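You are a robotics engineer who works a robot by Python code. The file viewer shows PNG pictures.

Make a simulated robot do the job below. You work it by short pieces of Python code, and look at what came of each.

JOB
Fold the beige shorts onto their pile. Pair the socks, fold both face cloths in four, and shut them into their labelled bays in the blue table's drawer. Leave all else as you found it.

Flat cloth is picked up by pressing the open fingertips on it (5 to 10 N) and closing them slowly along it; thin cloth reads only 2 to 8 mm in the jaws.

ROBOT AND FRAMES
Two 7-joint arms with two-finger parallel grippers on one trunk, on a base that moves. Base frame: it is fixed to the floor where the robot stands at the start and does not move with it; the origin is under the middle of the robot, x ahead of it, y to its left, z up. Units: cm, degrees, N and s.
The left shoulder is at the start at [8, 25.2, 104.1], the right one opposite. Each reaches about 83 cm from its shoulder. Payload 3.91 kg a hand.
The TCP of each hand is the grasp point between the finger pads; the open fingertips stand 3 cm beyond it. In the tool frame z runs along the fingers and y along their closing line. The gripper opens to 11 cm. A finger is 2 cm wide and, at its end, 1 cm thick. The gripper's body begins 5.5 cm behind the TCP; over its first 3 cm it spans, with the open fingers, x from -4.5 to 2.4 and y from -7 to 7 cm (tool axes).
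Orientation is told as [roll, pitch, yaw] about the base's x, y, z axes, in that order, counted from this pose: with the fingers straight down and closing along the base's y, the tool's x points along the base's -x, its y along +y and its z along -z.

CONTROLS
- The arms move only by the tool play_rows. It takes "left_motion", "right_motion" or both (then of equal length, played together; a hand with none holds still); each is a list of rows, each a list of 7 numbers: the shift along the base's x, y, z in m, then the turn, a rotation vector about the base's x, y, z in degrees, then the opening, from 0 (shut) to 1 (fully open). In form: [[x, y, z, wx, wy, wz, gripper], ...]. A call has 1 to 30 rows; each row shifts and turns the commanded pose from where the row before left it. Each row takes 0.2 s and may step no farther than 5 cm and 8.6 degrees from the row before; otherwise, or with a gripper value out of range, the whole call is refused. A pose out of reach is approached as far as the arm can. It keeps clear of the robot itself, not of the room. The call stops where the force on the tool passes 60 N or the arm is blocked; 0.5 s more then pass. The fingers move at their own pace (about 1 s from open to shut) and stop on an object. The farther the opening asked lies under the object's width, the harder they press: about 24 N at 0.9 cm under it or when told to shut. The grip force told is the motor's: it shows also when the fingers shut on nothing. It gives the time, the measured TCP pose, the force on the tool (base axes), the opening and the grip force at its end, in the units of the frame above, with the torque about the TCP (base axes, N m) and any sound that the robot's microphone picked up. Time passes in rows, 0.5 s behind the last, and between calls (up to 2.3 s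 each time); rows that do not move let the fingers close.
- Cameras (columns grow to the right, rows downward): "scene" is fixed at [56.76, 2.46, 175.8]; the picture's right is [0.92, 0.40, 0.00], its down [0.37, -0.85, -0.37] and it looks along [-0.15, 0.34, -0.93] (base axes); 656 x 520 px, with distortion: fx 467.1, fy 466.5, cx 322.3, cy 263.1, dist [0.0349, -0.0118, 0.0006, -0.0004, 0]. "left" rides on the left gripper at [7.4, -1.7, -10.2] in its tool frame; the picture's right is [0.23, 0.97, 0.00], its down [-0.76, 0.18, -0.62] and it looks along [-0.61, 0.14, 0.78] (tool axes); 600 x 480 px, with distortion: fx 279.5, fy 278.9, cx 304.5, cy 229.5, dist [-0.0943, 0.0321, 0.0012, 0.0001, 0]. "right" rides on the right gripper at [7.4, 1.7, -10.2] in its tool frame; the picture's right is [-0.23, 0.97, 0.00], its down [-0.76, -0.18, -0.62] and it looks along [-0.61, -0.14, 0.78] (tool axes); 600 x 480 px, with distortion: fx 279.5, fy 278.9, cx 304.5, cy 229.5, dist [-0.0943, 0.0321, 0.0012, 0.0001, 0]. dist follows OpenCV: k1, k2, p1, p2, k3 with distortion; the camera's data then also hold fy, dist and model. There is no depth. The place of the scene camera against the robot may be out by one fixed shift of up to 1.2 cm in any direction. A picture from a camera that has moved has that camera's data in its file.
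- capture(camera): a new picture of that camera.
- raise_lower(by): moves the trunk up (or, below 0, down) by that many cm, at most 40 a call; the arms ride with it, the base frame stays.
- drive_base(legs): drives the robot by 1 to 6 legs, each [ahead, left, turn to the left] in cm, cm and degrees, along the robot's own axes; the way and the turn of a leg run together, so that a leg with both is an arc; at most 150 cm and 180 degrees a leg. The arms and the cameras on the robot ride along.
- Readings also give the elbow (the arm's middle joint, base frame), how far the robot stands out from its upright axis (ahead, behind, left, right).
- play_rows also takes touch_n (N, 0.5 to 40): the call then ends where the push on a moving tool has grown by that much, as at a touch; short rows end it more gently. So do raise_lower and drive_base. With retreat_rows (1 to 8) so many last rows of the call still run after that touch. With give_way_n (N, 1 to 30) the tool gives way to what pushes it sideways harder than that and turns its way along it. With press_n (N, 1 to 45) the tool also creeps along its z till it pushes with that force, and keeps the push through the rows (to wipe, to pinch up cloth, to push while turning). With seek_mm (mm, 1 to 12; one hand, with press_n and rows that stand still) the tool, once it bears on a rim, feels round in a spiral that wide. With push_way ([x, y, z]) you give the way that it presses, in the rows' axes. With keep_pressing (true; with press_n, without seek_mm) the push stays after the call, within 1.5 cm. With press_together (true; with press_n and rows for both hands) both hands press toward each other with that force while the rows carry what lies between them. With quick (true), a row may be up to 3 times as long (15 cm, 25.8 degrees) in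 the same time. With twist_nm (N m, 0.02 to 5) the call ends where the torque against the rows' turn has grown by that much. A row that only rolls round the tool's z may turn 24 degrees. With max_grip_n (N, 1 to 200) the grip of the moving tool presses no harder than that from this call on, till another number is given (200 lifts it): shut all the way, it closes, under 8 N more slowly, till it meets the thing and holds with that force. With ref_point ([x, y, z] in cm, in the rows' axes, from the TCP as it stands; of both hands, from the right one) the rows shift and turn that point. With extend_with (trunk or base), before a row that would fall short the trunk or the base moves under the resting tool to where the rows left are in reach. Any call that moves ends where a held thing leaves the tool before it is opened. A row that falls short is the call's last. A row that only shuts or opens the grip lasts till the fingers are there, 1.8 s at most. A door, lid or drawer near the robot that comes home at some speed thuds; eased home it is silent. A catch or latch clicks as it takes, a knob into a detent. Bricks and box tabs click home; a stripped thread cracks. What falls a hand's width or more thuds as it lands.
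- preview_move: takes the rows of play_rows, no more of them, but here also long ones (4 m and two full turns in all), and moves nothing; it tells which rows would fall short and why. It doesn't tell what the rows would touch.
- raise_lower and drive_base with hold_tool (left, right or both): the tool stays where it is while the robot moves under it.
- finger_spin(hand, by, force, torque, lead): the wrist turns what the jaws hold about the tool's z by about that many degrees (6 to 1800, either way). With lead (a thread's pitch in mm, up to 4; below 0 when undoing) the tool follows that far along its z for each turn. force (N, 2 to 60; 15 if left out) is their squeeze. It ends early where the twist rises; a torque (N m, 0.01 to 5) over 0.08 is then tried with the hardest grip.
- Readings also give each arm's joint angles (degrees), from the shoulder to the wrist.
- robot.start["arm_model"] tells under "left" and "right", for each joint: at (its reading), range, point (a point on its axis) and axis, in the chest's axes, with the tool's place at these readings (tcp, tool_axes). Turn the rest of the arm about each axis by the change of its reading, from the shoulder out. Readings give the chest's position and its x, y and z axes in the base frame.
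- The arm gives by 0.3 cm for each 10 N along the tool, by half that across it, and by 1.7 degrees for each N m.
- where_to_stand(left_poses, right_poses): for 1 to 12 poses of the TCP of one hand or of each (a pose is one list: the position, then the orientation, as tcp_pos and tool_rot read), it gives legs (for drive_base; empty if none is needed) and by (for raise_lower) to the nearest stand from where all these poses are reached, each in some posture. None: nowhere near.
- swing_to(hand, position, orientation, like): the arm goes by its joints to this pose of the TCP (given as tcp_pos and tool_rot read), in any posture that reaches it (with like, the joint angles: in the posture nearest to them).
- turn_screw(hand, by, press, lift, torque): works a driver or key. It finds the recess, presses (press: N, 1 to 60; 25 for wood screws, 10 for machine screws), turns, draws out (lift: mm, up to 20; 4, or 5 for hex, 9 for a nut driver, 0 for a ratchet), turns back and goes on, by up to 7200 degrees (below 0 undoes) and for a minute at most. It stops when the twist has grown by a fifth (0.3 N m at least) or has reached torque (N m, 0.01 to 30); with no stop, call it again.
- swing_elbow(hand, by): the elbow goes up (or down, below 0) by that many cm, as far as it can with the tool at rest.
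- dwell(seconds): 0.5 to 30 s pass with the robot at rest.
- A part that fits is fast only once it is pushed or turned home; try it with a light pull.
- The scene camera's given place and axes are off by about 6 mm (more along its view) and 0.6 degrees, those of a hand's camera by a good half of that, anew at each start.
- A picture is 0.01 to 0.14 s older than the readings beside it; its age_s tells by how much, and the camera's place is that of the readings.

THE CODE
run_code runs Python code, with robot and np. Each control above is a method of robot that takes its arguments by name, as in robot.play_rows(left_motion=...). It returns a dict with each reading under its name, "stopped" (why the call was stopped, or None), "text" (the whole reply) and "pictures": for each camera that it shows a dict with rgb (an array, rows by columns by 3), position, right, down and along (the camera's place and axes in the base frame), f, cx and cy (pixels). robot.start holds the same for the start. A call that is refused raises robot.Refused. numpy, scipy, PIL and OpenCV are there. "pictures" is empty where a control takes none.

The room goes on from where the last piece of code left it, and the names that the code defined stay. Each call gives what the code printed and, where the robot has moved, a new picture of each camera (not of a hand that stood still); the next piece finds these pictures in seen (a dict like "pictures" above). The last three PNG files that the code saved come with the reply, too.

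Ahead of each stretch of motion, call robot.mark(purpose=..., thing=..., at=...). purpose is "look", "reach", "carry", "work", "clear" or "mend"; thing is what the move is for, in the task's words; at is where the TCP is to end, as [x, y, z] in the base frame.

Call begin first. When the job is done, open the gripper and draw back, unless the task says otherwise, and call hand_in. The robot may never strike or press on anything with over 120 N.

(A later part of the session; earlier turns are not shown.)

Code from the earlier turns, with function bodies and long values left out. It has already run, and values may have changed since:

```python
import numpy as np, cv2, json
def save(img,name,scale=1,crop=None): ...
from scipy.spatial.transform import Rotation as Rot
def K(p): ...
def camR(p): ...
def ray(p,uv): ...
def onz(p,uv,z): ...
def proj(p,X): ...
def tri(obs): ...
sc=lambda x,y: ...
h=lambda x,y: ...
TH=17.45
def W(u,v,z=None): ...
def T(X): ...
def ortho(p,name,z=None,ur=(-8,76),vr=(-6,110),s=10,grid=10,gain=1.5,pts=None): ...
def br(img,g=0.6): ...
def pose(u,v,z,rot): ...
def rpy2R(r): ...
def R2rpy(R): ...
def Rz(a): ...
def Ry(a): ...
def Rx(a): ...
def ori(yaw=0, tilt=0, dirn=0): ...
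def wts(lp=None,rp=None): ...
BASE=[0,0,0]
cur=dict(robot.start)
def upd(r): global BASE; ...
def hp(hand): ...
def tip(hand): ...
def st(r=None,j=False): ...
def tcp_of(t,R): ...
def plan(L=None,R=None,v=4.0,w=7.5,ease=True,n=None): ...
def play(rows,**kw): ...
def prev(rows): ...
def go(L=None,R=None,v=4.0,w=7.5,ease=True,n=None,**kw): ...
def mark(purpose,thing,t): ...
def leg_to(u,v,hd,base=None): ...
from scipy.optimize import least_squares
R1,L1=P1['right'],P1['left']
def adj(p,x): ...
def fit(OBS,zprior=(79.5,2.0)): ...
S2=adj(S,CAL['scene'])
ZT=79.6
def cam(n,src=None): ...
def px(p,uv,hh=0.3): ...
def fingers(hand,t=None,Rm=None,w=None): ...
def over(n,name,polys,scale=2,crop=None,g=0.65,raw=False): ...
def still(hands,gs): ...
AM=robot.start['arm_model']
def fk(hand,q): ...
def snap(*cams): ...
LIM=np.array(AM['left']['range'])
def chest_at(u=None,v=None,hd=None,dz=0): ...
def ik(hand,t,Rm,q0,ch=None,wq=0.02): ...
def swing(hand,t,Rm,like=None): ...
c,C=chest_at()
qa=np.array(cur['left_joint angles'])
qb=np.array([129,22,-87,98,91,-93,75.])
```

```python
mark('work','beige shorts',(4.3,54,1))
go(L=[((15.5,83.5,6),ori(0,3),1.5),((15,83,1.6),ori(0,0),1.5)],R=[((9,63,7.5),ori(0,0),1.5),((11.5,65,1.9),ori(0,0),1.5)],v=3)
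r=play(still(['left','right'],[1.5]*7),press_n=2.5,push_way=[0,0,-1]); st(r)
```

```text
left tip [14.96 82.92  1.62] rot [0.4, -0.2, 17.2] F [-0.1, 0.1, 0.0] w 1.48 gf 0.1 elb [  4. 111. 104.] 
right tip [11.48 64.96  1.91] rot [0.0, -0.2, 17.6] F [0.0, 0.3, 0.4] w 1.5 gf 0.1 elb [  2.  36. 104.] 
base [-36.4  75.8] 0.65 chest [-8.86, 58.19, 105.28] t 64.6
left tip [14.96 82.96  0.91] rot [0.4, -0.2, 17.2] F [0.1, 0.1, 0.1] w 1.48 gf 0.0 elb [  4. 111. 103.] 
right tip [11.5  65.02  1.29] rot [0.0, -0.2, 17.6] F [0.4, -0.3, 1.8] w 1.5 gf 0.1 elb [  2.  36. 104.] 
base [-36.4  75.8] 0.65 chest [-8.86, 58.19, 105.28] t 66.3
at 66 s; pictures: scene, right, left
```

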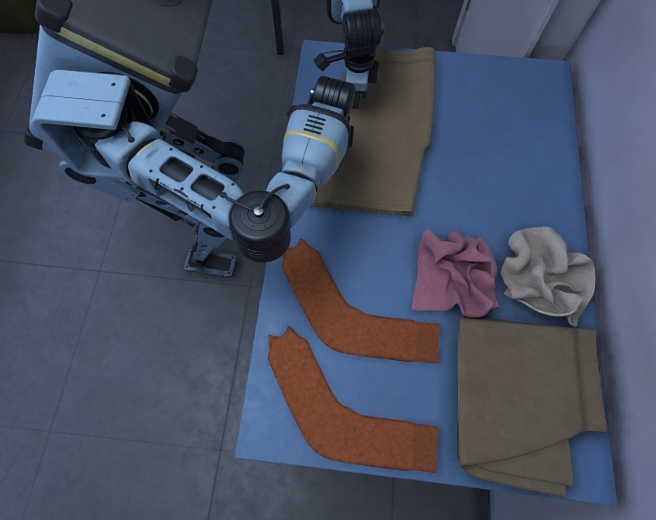

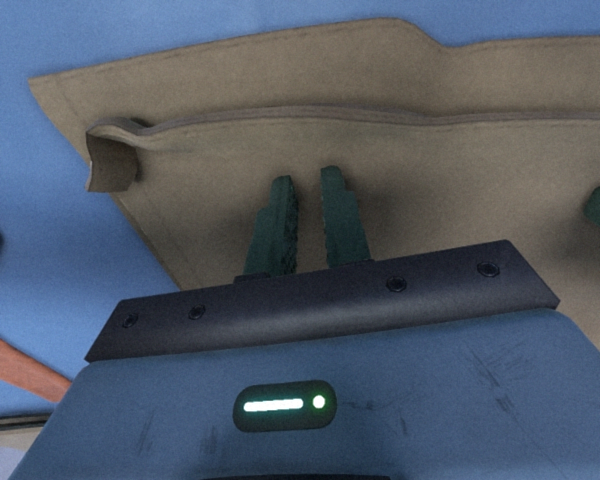

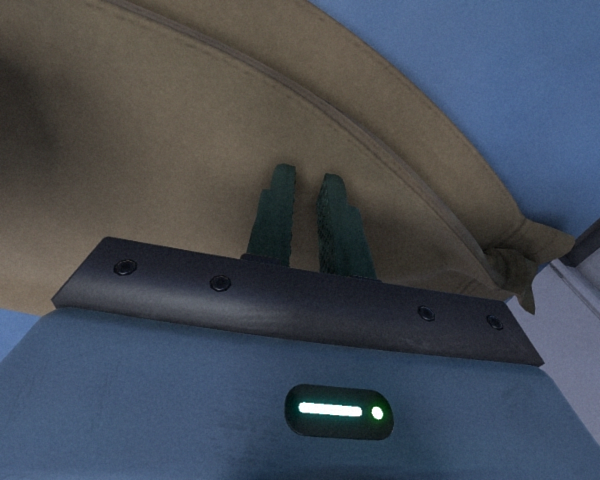

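```python
hl,hr=1.05,1.65
rows=plan(L=[((13.5,83.2,hl),None),((9.8,84,hl),None),((12.6,90,hl),None),((16,96,hl+.1),None),((16.2,99.5,hl+.2),None),((13.5,102.5,hl+.2),None),((13,101,9),None)],
          R=[((10,65,hr),None),((5.7,64.5,hr),None),((5.6,61,hr),None),((5.7,58,hr),None),((5.2,55,hr),None),((3.2,52.5,hr),None),((5,52,9),None)],v=[1.5,1.5,1.8,1.8,1.5,1.5,3])
p=prev(rows)
if 'every row' in p['text']: r=play(rows); st(r)
snap('scene'); ortho(cam('scene'),'o0.png',ur=(-6,50),vr=(45,110),s=14,grid=5,gain=1.8);
```

```text
preview 21 rows: every row is in reach
left tip [ 12.94 100.97   9.  ] rot [0.3, -0.1, 17.2] F [0.0, 0.3, -0.2] w 1.48 gf 0.1 elb [ -5. 126. 107.] 
right tip [ 4.97 51.97  8.95] rot [0.0, 0.0, 17.6] F [-0.2, 0.6, 0.1] w 1.5 gf 0.1 elb [ -8.  24. 107.] 
base [-36.4  75.8] 0.65 chest [-8.86, 58.2, 105.28] t 71.1
at 71 s; pictures: scene, right, left, o0.png
```

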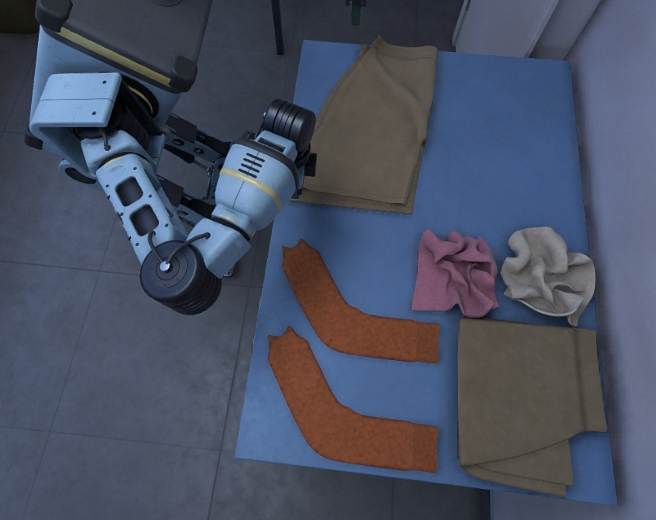

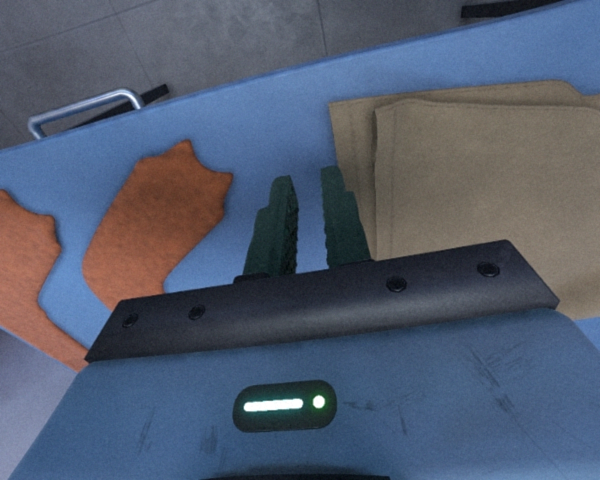

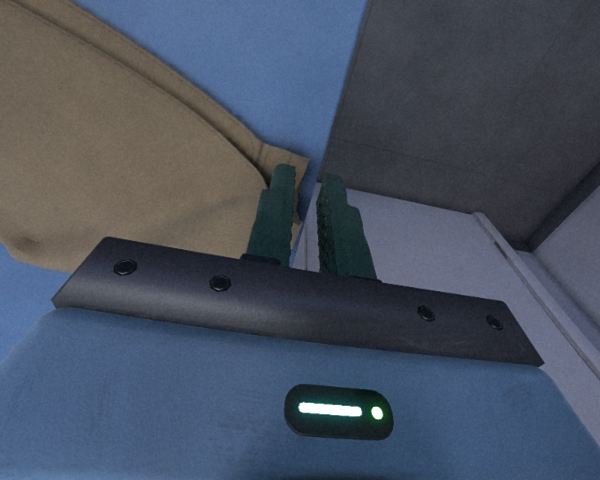

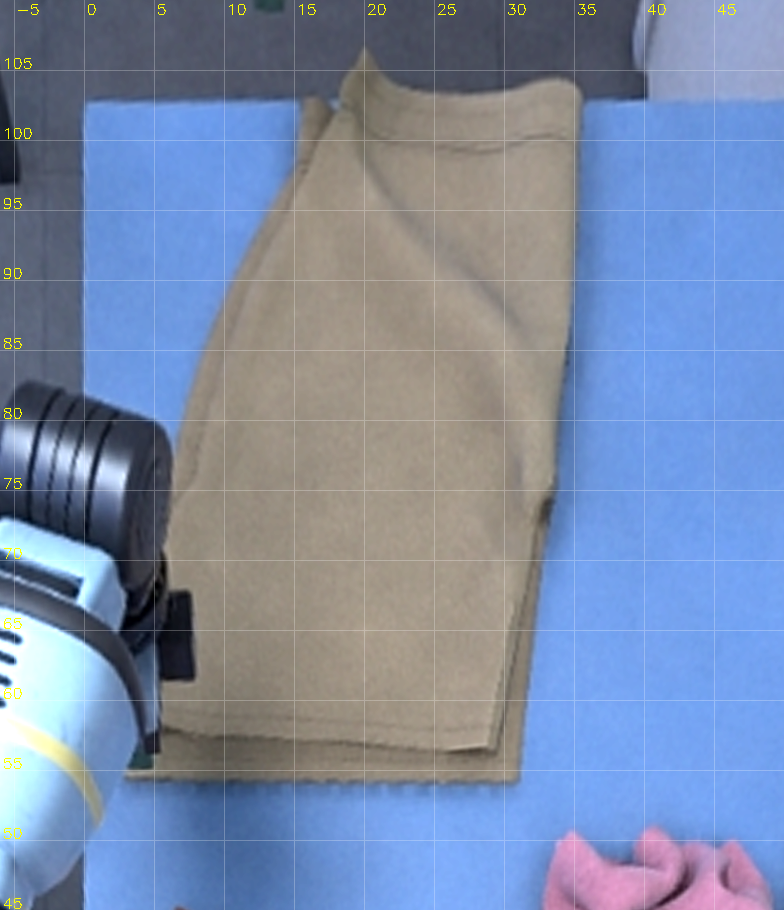

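```python
mark('mend','beige shorts',(7,58,1.3))
go(R=[((6.8,60.5,6),None),((7,61.8,1.3),None),((7,58.4,1.3),None),((7.5,57.5,7),None)],v=[3,2,0.9,3])
snap('scene','left'); ortho(cam('scene'),'o0.png',ur=(-6,50),vr=(45,110),s=14,grid=5,gain=1.8);
save(br(seen['left']['rgb'],0.5),'l1.png',3.4,(0,0,400,300))
```

```text
left tip [ 12.96 100.98   8.95] rot [0.3, -0.1, 17.2] F [0.2, 0.1, 0.1] w 1.48 gf 0.1 elb [ -5. 126. 107.] 
right tip [ 7.57 57.51  7.  ] rot [0.0, 0.1, 17.6] F [-0.1, 0.1, 0.0] w 1.5 gf 0.1 elb [ -3.  29. 107.] 
base [-36.4  75.8] 0.65 chest [-8.87, 58.17, 105.4] t 74.1
at 74 s; pictures: scene, right, o0.png, l1.png
```

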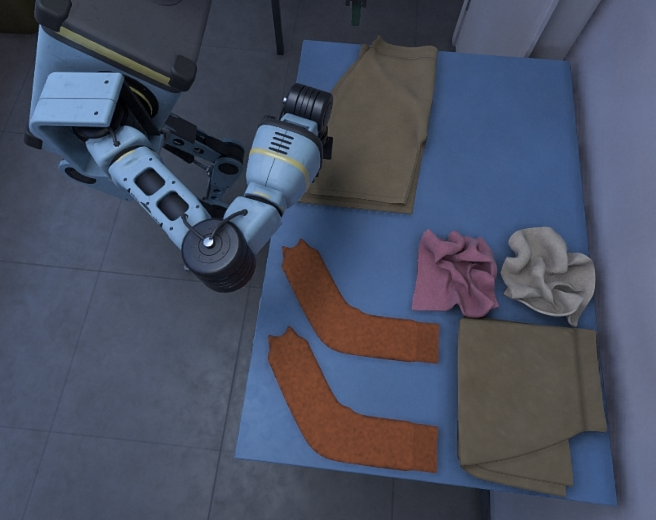

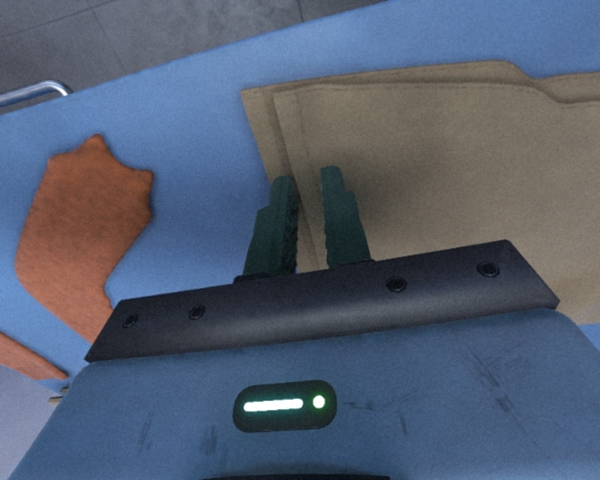

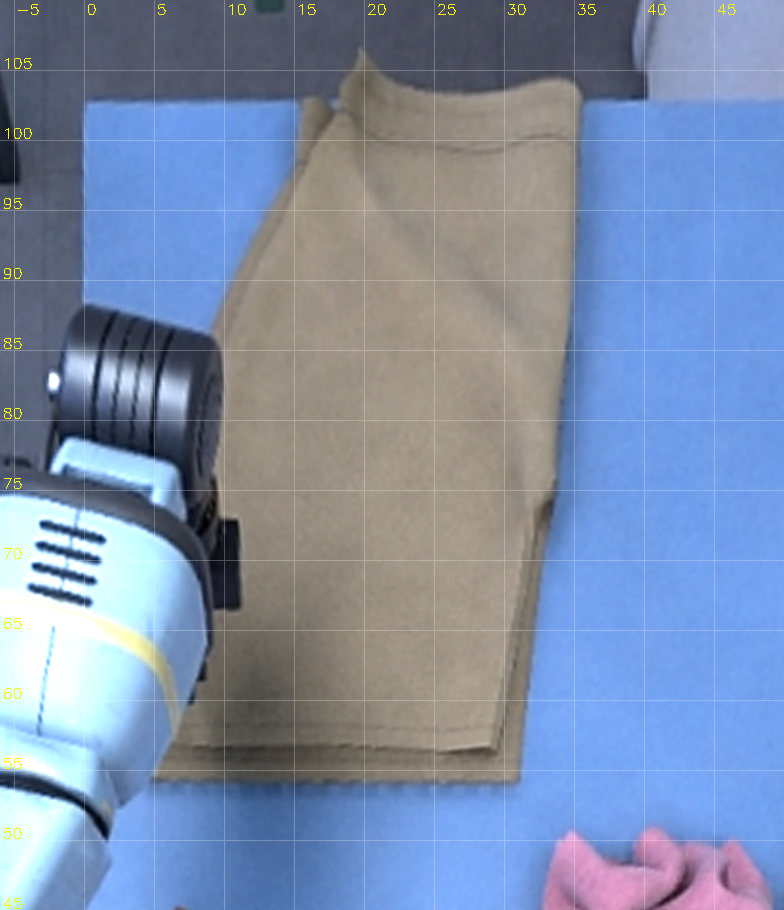

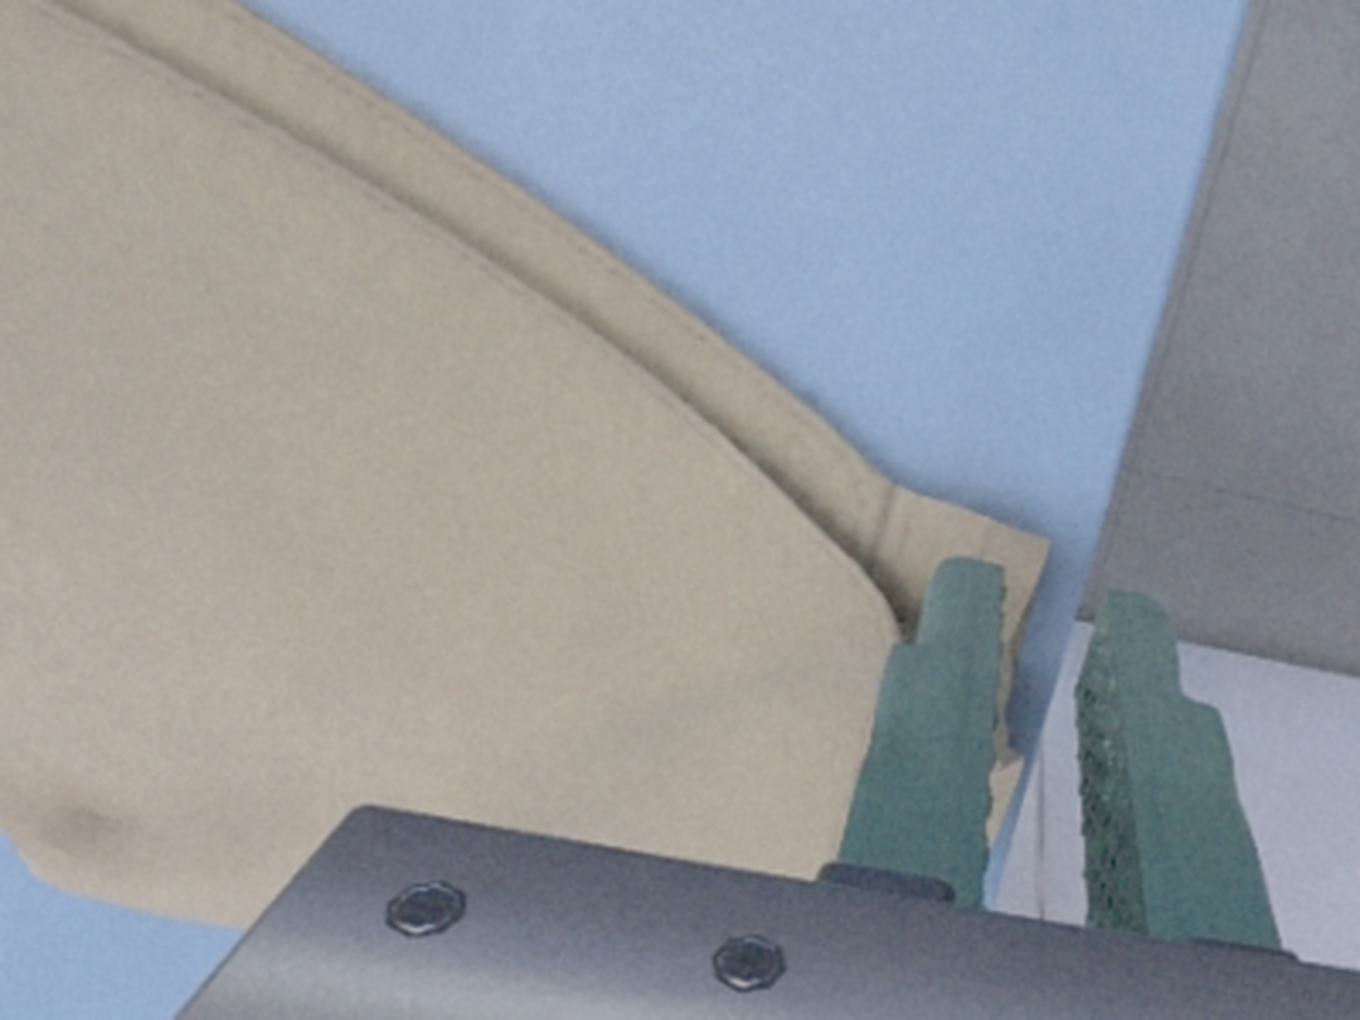

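```python
mark('work','beige shorts',(14.5,100.3,1.3))
go(L=[((21,100.5,8),None),((24.5,100.3,4.5),None),((23,100.3,1.5),None),((15.5,100.0,1.3),None),((12,97,8),None)],v=[3,2.5,2,1.3,3])
snap('scene','left'); ortho(cam('scene'),'o0.png',ur=(-6,50),vr=(45,110),s=14,grid=5,gain=1.8);
save(br(seen['left']['rgb'],0.5),'l1.png',2.5,(0,0,500,300))
print(wts([((8.6,77.3,83),ori(0,0))],[((33,77.3,83),ori(0,0))]))
print(wts([((66,27,110),ori(-90,50)),((43,27,86),ori(-90,55))],[((66,2,110),ori(-90,50)),((43,2,86),ori(-90,55))]))
```

```text
left tip [12.   96.98  8.07] rot [0.4, -0.2, 17.2] F [0.1, 0.1, 0.0] w 1.48 gf 0.1 elb [ -3. 123. 107.] 
right tip [ 7.53 57.52  6.99] rot [0.0, 0.1, 17.6] F [0.0, 0.0, 0.6] w 1.5 gf 0.0 elb [ -3.  29. 107.] 
base [-36.4  75.8] 0.65 chest [-8.88, 58.16, 105.45] t 77.9
(array([-28.9,  75.9]), 15.7, -10.0, [[7.5, 0.0, 0.0], [0.0, 0.0, 15.0]])
None
at 78 s; pictures: scene, left, o0.png, l1.png
```

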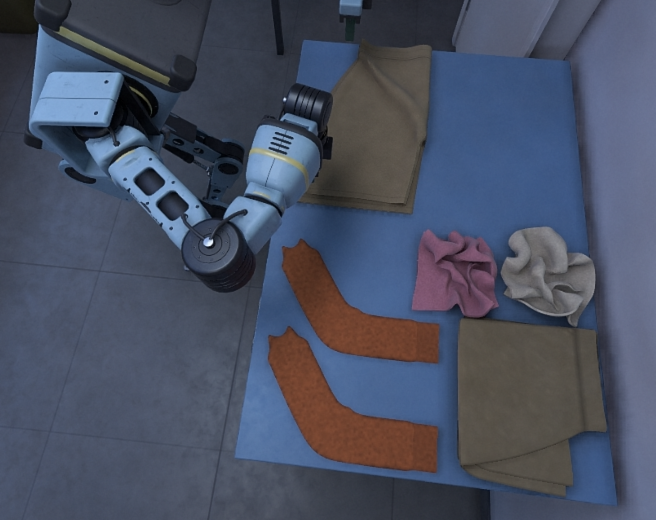

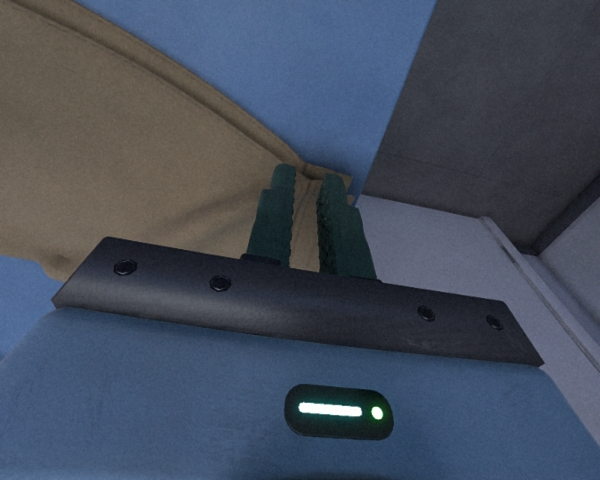

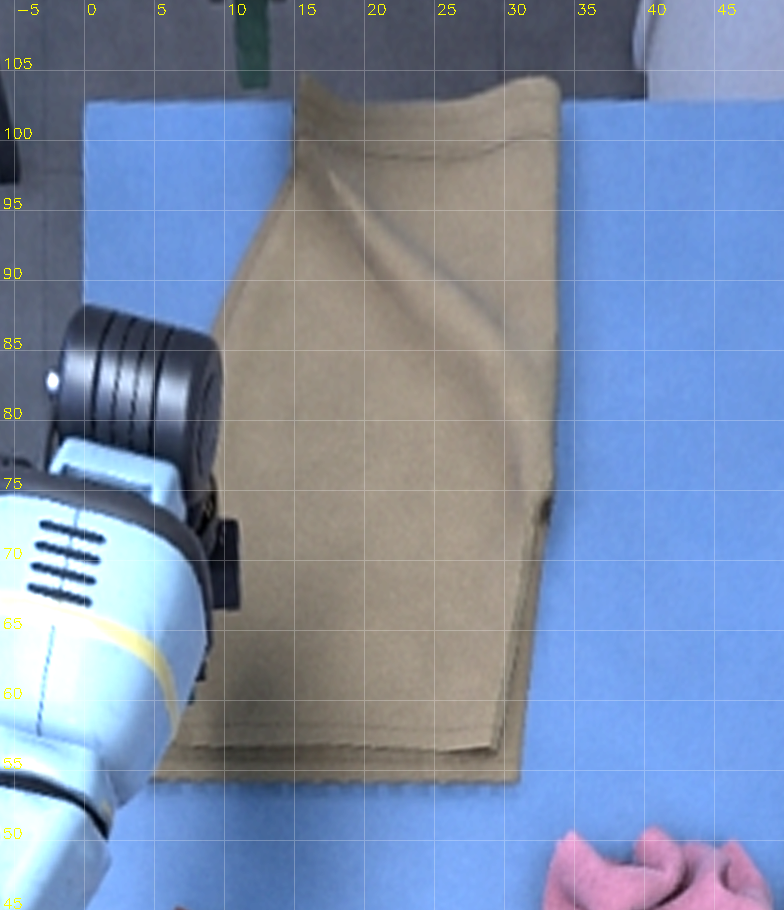

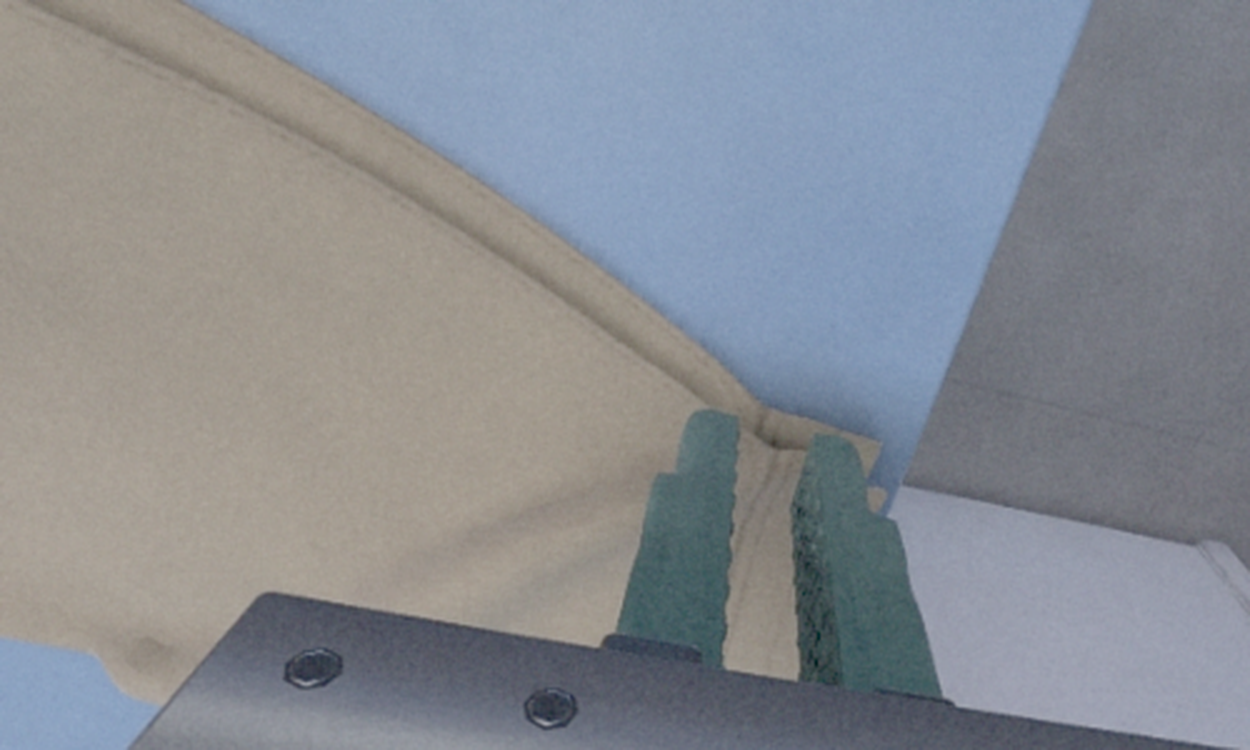

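```python
for u,z,t in ((66,108,55),(66,108,70),(62,106,55),(58,102,55),(50,95,55)):
    print(u,z,t,wts([((u-3,27,z+2),ori(-90,t))],[((u-3,3,z+2),ori(-90,t))]))
print('end',wts([((41,27,87),ori(-90,55))],[((41,3,87),ori(-90,55))]))
for u in (50,54,58):
    print(u,wts([((u,40,82.5),ori(0,0))],[((u,-8,82.5),ori(0,0))]))
ch=chest_at(-15,18,0)
for t,tl in (((66,27,29),55),((55,27,17),55),((43,27,5),55)):
    for q0 in ([130,24,-86,98,92,-94,74],[130,24,-86,60,140,-50,-30],[110,24,-86,60,0,-50,74]):
        print('L',t,ik('left',t,ori(-90,tl),q0,ch))
    for q0 in ([130,53,-86,138,-81,93,-94],[130,24,-86,60,-120,50,-150]):
        print('R',t,ik('right',(t[0],3,t[2]),ori(-90,tl),q0,ch))
```

```text
66 108 55 (array([-5.9, 38.7]), 0.7, 10.0, [[30.0, -37.5, 0.0]])
66 108 70 (array([-5.9, 38.7]), 0.7, 10.0, [[30.0, -37.5, 0.0]])
62 106 55 (array([-5.9, 38.7]), 0.7, 10.0, [[30.0, -37.5, 0.0]])
58 102 55 (array([-13.4,  31.1]), -14.3, 0.0, [[22.5, -45.0, 0.0], [0.0, 0.0, -15.0]])
50 95 55 (array([-13.4,  31.1]), 0.7, 0.0, [[22.5, -45.0, 0.0]])
end (array([-20.9,  31. ]), 0.7, 0.0, [[15.0, -45.0, 0.0]])
50 (array([-5.9, 38.7]), 0.7, 10.0, [[30.0, -37.5, 0.0]])
54 (array([-5.9, 38.7]), 0.7, 10.0, [[30.0, -37.5, 0.0]])
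58 None
L (66, 27, 29) (array([ 146.,   10., -101.,   55.,   70.,  -59.,  -36.]), 0.0, 0.1, array([ 24.,  46., 116.]), array([ 48.,  27., 121.]))
L (66, 27, 29) (array([ 154.,    6., -120.,   55.,   87.,  -50.,  -34.]), 0.0, 0.0, array([ 23.,  45., 120.]), array([ 48.,  27., 121.]))
L (66, 27, 29) (array([135.,  10., -79.,  55.,  53., -69., -42.]), 0.0, 0.1, array([ 26.,  46., 112.]), array([ 48.,  27., 121.]))
R (66, 27, 29) (array([ 138.,   20.,  -84.,   62., -121.,   65.,  -43.]), 0.0, 0.0, array([ 25., -15., 113.]), array([ 48.,   3., 121.]))
R (66, 27, 29) (array([ 129.,   18.,  -67.,   62., -133.,   72.,  -49.]), 0.0, 0.1, array([ 26., -14., 109.]), array([ 48.,   3., 121.]))
L (55, 27, 17) (array([ 146.,   22., -111.,   97.,   52.,  -64.,   -1.]), 0.0, 0.0, array([ 23.,  54., 116.]), array([ 37.,  27., 109.]))
L (55, 27, 17) (array([ 144.,   23., -108.,   97.,   51.,  -66.,   -3.]), 0.0, 0.1, array([ 23.,  54., 114.]), array([ 37.,  27., 109.]))
L (55, 27, 17) (array([ 137.,   25., -100.,   97.,   47.,  -71.,   -7.]), 0.0, 0.1, array([ 24.,  55., 111.]), array([ 37.,  27., 109.]))
R (55, 27, 17) (array([ 119.,   35.,  -76.,  102., -141.,   79.,  -23.]), 0.0, 0.1, array([ 22., -23., 103.]), array([ 37.,   3., 109.]))
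R (55, 27, 17) (array([ 103.,   29.,  -55.,  102., -151.,   87.,  -37.]), 0.0, 0.1, array([ 23., -21.,  96.]), array([ 37.,   3., 109.]))
L (43, 27, 5) (array([ 142.,   22., -123.,  122.,   35.,  -76.,   28.]), 0.0, 0.0, array([ 24.,  54., 113.]), array([25., 27., 97.]))
L (43, 27, 5) (array([ 128.,   28., -108.,  122.,   30.,  -84.,   15.]), 0.0, 0.1, array([ 24.,  57., 106.]), array([25., 27., 97.]))
L (43, 27, 5) (array([ 134.,   26., -115.,  122.,   32.,  -81.,   21.]), 0.0, 0.0, array([ 24.,  56., 109.]), array([25., 27., 97.]))
R (43, 27, 5) (array([ 108.,   43.,  -87.,  127., -158.,   86.,   -4.]), 0.0, 0.1, array([ 19., -27.,  98.]), array([25.,  3., 97.]))
R (43, 27, 5) (array([  98.,   42.,  -76.,  127., -161.,   88.,  -11.]), 0.0, 0.1, array([ 18., -27.,  94.]), array([25.,  3., 97.]))
at 78 s; pictures: scene
```

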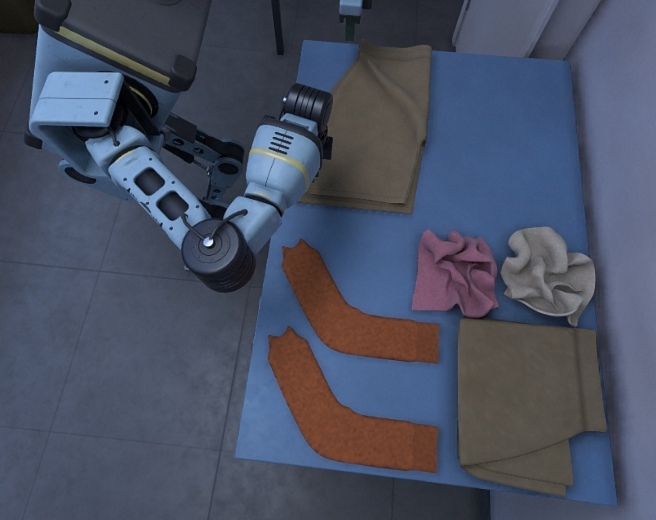

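```python
mark('reach','beige shorts',(31.2,77.8,1))
r=upd(robot.drive_base(legs=[leg_to(-22,55,25)])); st(r)
rows=plan(L=[((8.8,77.8,4.5),ori(0,0),6.5)],R=[((31.0,77.8,4.5),ori(0,0),6.5)],v=3.5)
p=prev(rows)
if 'every row' in p['text']: r=play(rows); st(r,True)
snap('left','right')
over('left','l1.png',[fingers('left'),fingers('left',(8.8,77.8,0.6))],3,(100,20,500,300))
over('right','r1.png',[fingers('right'),fingers('right',(31,77.8,1.2))],3,(100,20,500,300))
```

```text
left tip [13.36 94.4   8.  ] rot [0.3, -0.1, 41.6] F [-0.1, 0.1, -0.3] w 1.48 gf 0.2 elb [-12. 112. 107.] 
right tip [25.59 56.63  7.  ] rot [0.0, 0.1, 42.0] F [-0.1, 0.3, 0.5] w 1.5 gf 0.0 elb [ 28.  26. 107.] 
base [-21.6  55.8] 25.15 chest [9.49, 45.15, 105.44] t 80.7
preview 8 rows: every row is in reach
left tip [ 8.82 77.75  4.57] rot [0.1, -0.2, 17.5] F [0.0, 0.3, -0.2] w 6.47 gf 0.0 elb [ -3. 106. 105.] [124.8, 27.3, -88.1, 126.4, 92.4, -91.4, 73.9]
right tip [31.04 77.74  4.52] rot [0.1, 0.1, 17.7] F [0.2, 0.3, 0.4] w 6.5 gf 0.0 elb [ 28.  47. 106.] [126.2, 11.4, -91.4, 75.7, -87.0, 89.8, -90.9]
base [-21.6  55.8] 25.15 chest [9.52, 45.1, 105.53] t 82.7
at 83 s; pictures: scene, right, left, l1.png, r1.png
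```

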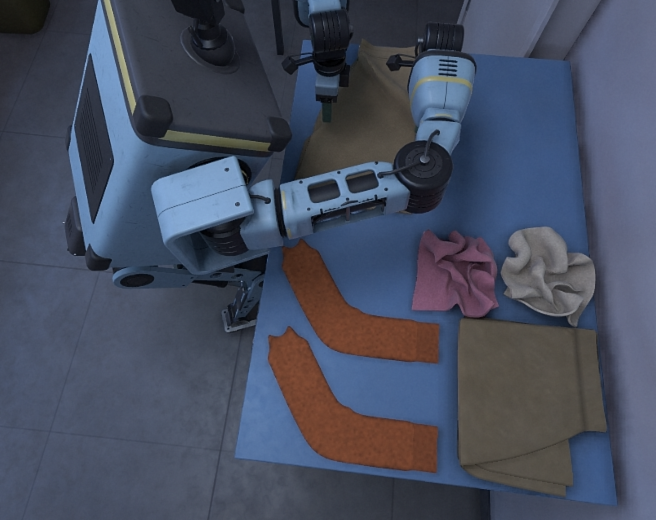

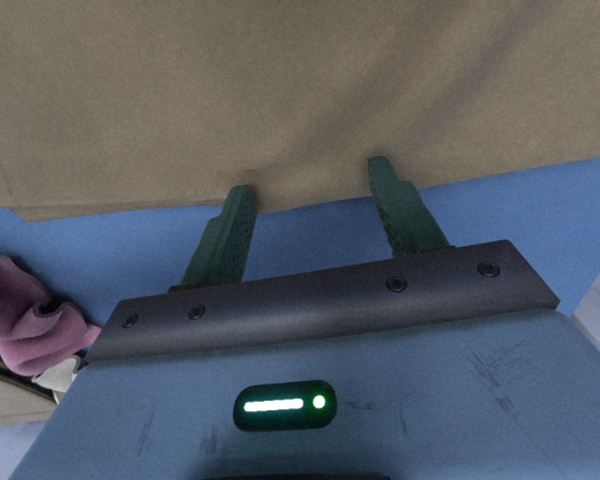

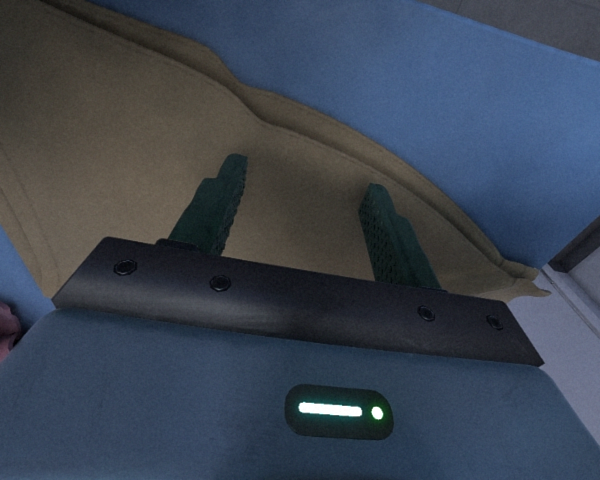

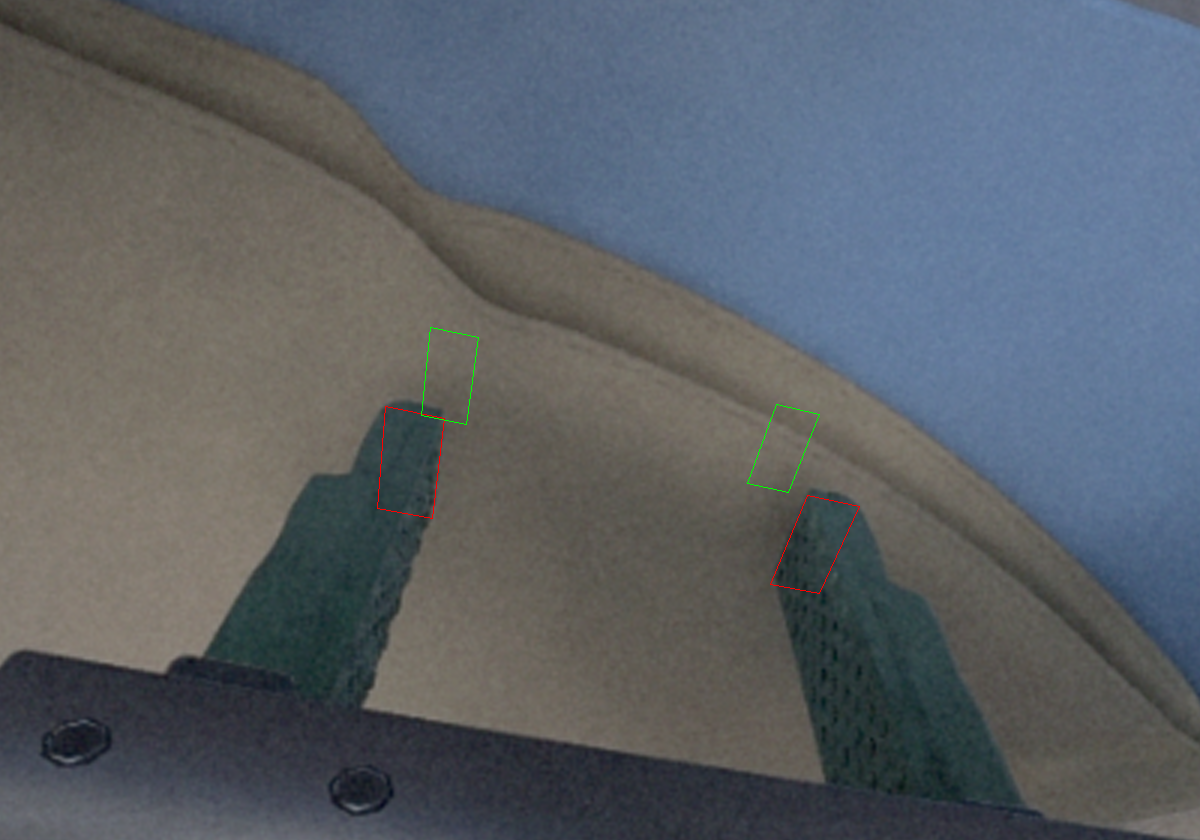

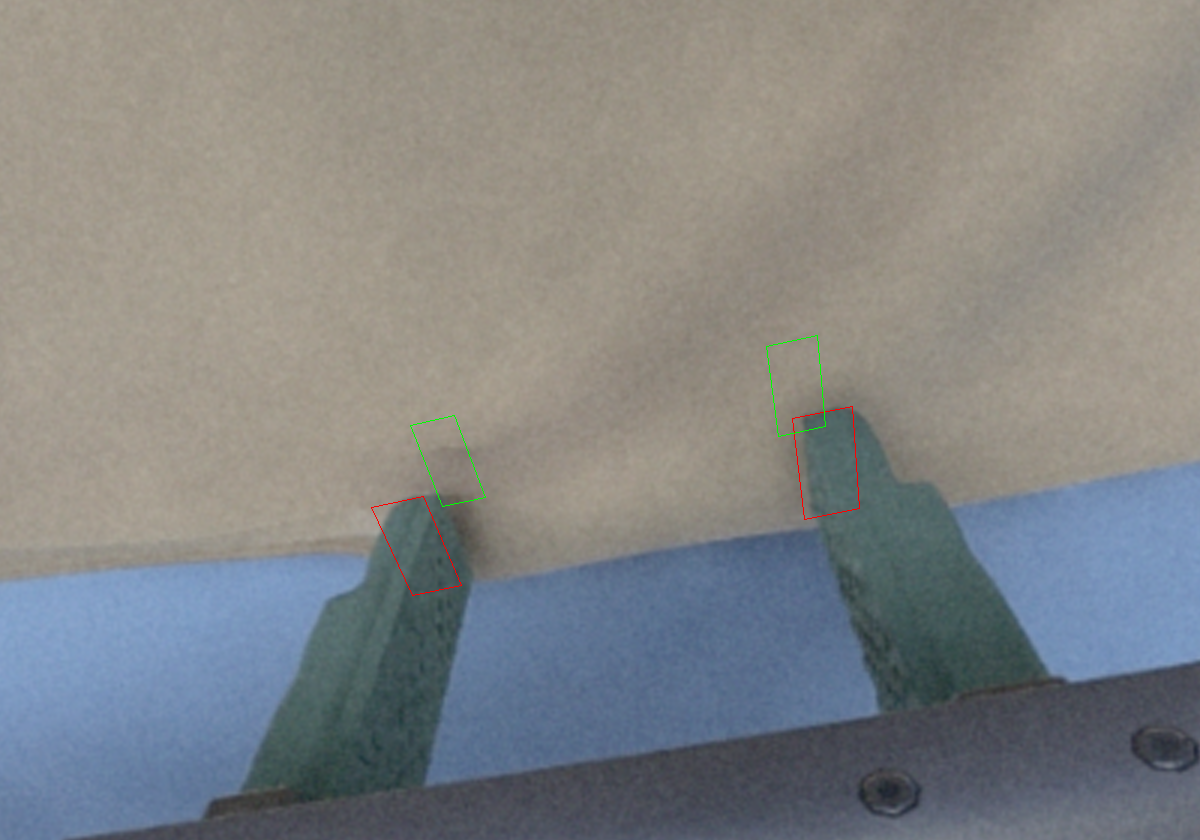

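```python
def pinch(hands,w,press=8,wait=5,step=0.55,push=(0,0,-1)):
    ws={hd:(w[hd] if isinstance(w,dict) else w) for hd in hands}
    r=play(still(hands,{hd:[ws[hd]]*wait for hd in hands}),press_n=press,push_way=list(push))
    print('pressed',[(hd,tip(hd).round(2),cur[hd+'_ft_force']) for hd in hands])
    n=int(np.ceil(max(ws.values())/step))
    rows={hd:[[0,0,0,0,0,0,ws[hd]/11]]*2+[[0,0,-2e-5*(-1)**i,0,0,0,float(g)/11] for i,g in enumerate(np.linspace(ws[hd],0,n+1)[1:])]+[[0]*7]*2 for hd in hands}
    r=play(rows,press_n=press,push_way=list(push)); st(r); return r
go(L=[((8.9,77.8,1.0),None)],R=[((31.5,77.8,1.7),None)],v=1.5)
pinch(['left','right'],6.5)
mark('work','beige shorts',(31.3,77.8,30))
go(L=[((9.1,77.8,6),None,0)],R=[((31.3,77.8,6.6),None,0)],v=1.8)
```

```text
left tip [ 8.93 77.85  0.97] rot [0.0, -0.1, 17.5] F [-0.1, 0.0, 0.0] w 6.47 gf 0.0 elb [ -3. 106. 103.] 
right tip [31.52 77.78  1.69] rot [0.1, 0.0, 17.8] F [-0.3, 0.0, 0.7] w 6.5 gf 0.0 elb [ 28.  47. 104.] 
base [-21.6  55.8] 25.15 chest [9.52, 45.11, 105.53] t 83.9
pressed [('left', array([ 8.94, 77.84,  0.6 ]), [-0.4, 1.5, 8.0]), ('right', array([31.52, 77.79,  1.17]), [0.3, -0.5, 7.9])]
left tip [ 8.89 77.74  0.86] rot [-0.1, 0.0, 17.4] F [-1.3, -1.2, 8.1] w 1.05 gf 20.5 elb [ -3. 106. 103.] 
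right tip [31.44 77.77  1.25] rot [0.4, -0.2, 17.3] F [-0.8, -1.3, 8.0] w 0.88 gf 10.6 elb [ 28.  47. 104.] 
base [-21.6  55.8] 25.15 chest [9.46, 45.01, 105.56] t 93.5
left tip [ 9.14 77.87  5.65] rot [0.0, 0.0, 17.5] F [0.1, -0.2, -0.7] w 0.82 gf 15.2 elb [ -3. 106. 105.] 
right tip [31.4  77.83  6.16] rot [0.4, -0.1, 17.3] F [-0.5, 0.2, -0.4] w 0.82 gf 9.3 elb [ 28.  47. 107.] 
base [-21.6  55.8] 25.15 chest [9.5, 45.09, 105.52] t 94.8
at 95 s; pictures: scene, right, left
```

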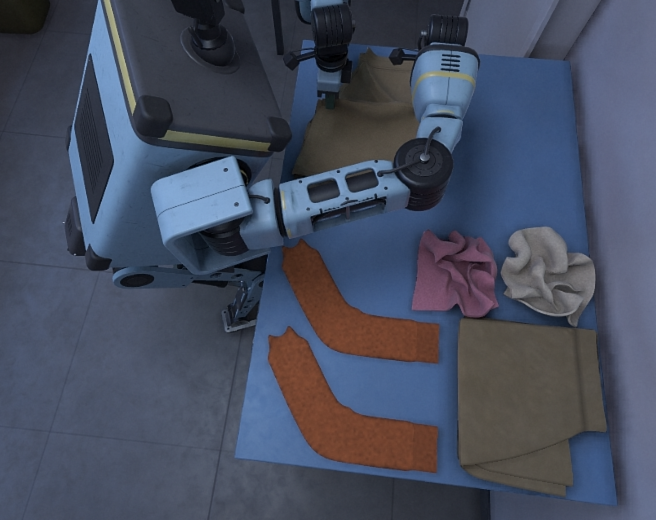

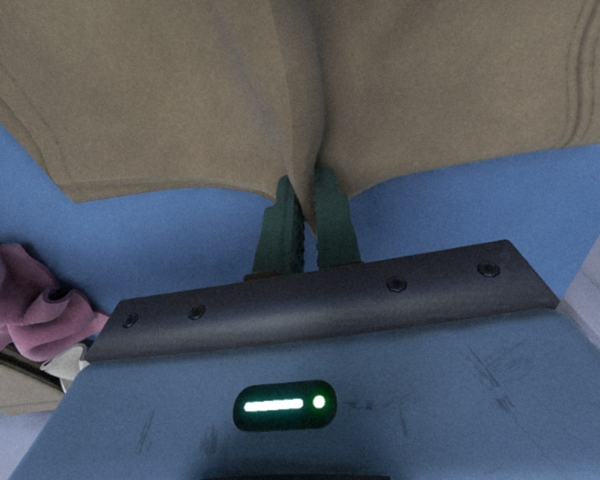

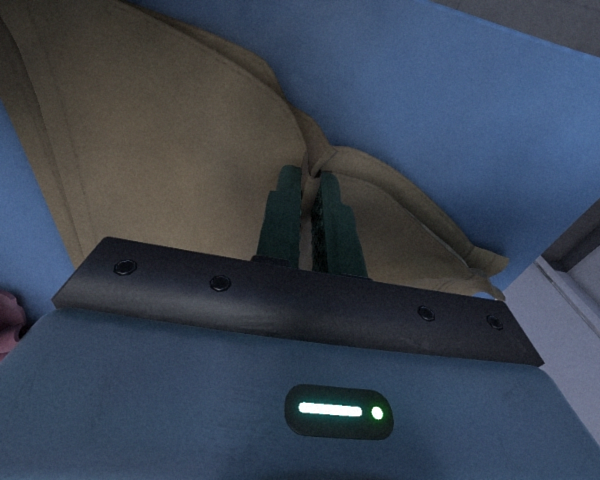

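```python
snap('left','right','scene'); st()
save(br(seen['left']['rgb'],0.5),'l1.png',4,(180,60,480,300))
save(br(seen['right']['rgb'],0.5),'r1.png',3,(40,40,480,300))
rows=plan(L=[((9.2,77.8,29),None,0)],R=[((31.2,77.8,29.6),None,0)],v=2.5); prev(rows);
```

```text
left tip [ 9.14 77.87  5.65] rot [0.0, 0.0, 17.5] F [0.1, -0.2, -0.7] w 0.82 gf 15.2 elb [ -3. 106. 105.] 
right tip [31.4  77.83  6.16] rot [0.4, -0.1, 17.3] F [-0.5, 0.2, -0.4] w 0.82 gf 9.3 elb [ 28.  47. 107.] 
base [-21.6  55.8] 25.15 chest [9.5, 45.09, 105.52] t 94.8
preview 11 rows: every row is in reach
at 95 s; pictures: scene, l1.png, r1.png
```

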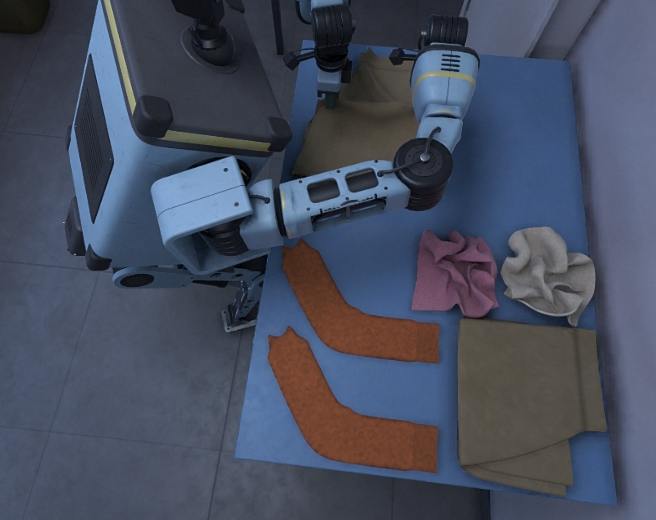

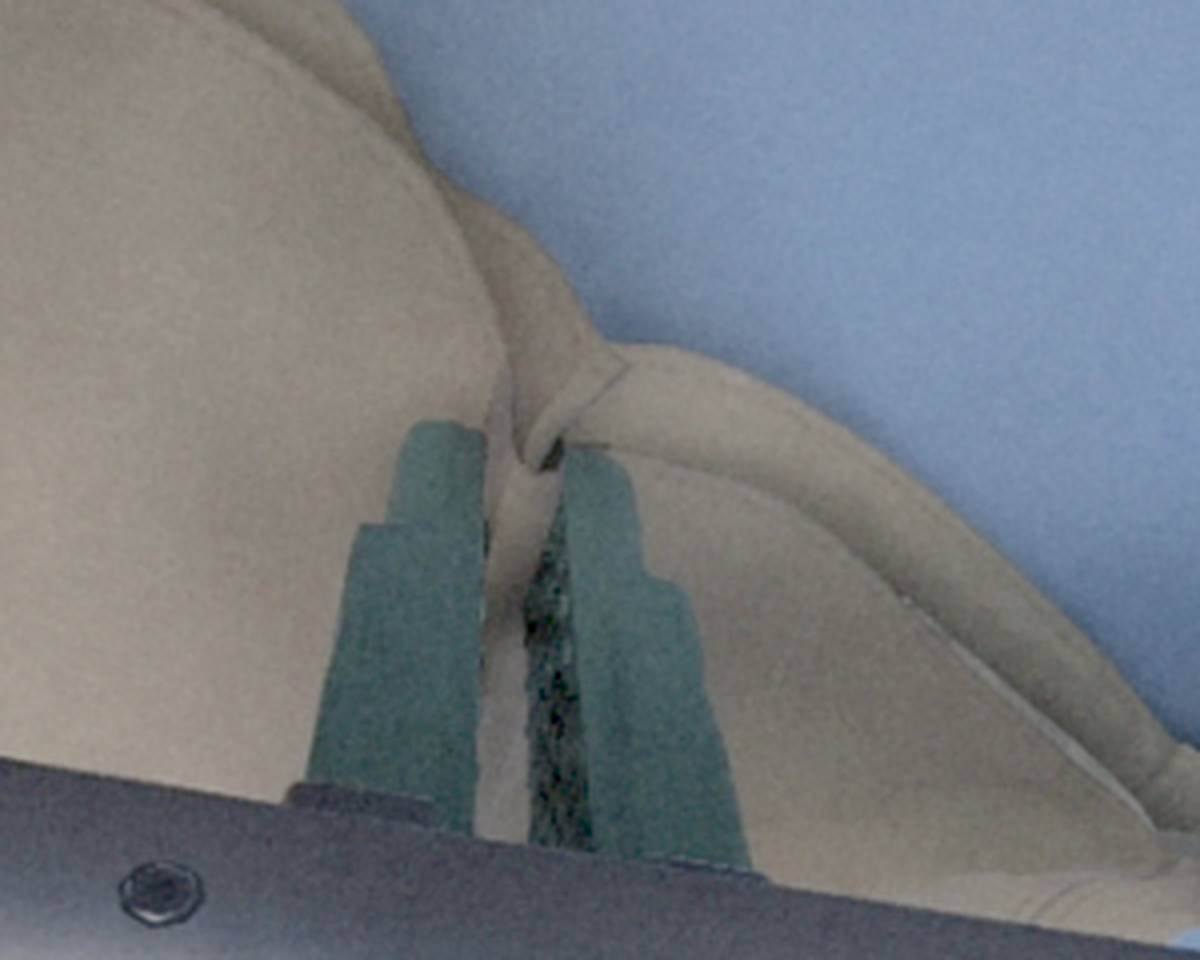

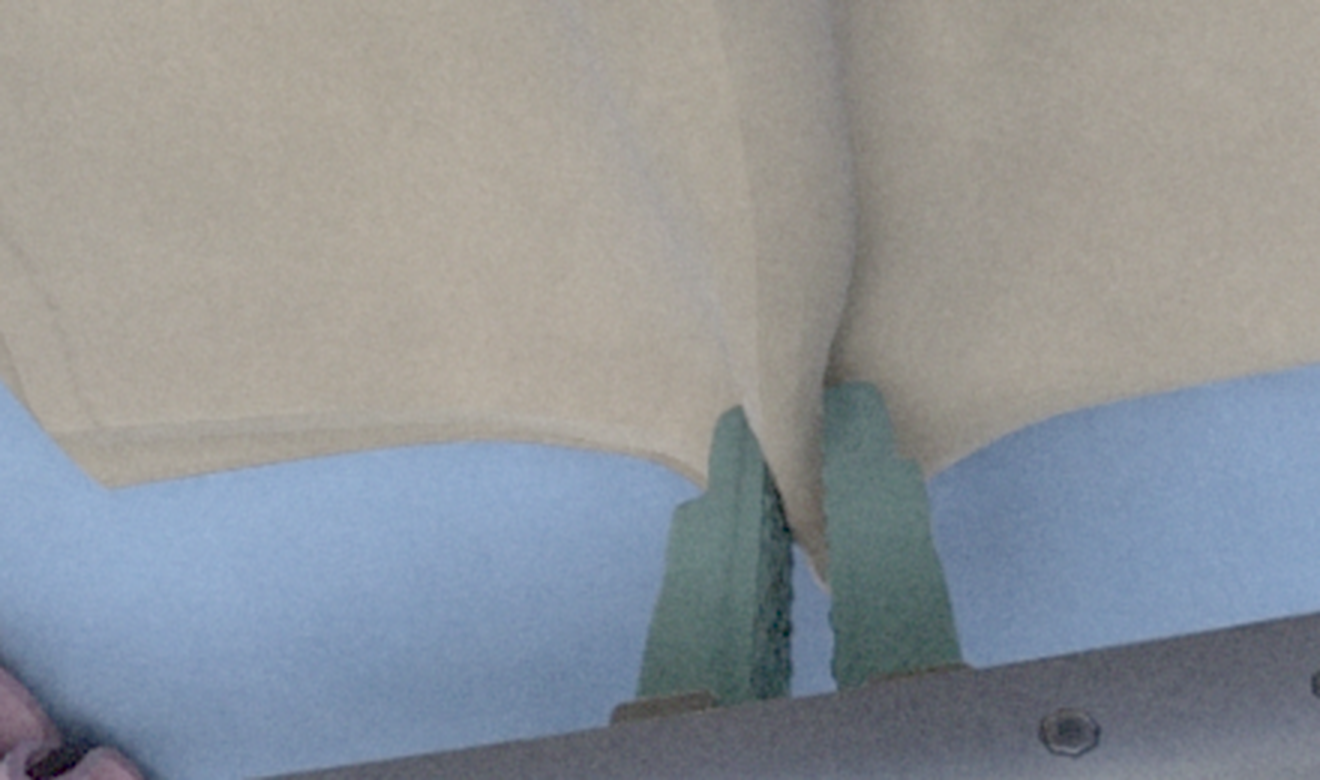

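```python
def pair(c,h_,yaw,half,tilt=0,dh=0.5,g=0,dirn=0):
    # left hand at -half along direction yaw, right hand at +half
    d=np.array([np.cos(np.radians(yaw)),np.sin(np.radians(yaw))]); c=np.array(c,float)
    return ((*(c-half*d),h_),ori(yaw,tilt,dirn),g),((*(c+half*d),h_+dh),ori(yaw,tilt,dirn),g)
wp=[pair((20.2,77.8),23,0,11.05),pair((21,76),30,-20,11.05)]
rows=plan(L=[a for a,b in wp],R=[b for a,b in wp],v=2.5,w=5)
p=prev(rows)
if 'every row' in p['text']: r=play(rows); st(r,True)
print(tri([(S2,sc(628,776)),(R1,h(190,617))]), tri([(S2,sc(627,1158)),(R1,h(5,652))]))
```

```text
preview 13 rows: every row is in reach
left tip [10.58 79.78 29.96] rot [0.1, -0.2, -2.5] F [0.6, 0.0, -1.3] w 0.82 gf 14.4 elb [ -5. 104. 119.] [150.1, 24.2, -72.4, 102.1, 121.6, -110.4, 42.4]
right tip [31.36 72.27 30.43] rot [-0.3, 0.3, -2.3] F [-0.5, 0.2, -1.1] w 0.82 gf 9.4 elb [ 24.  45. 120.] [151.2, 12.4, -85.3, 63.5, -68.9, 111.2, -78.8]
base [-21.6  55.8] 25.15 chest [9.57, 45.11, 105.46] t 98.0
(array([72.9 , 35.58, 81.5 ]), [0.18, 0.18]) (array([81.79,  9.64, 80.2 ]), [0.26, 0.26])
at 98 s; pictures: scene, right, left
```

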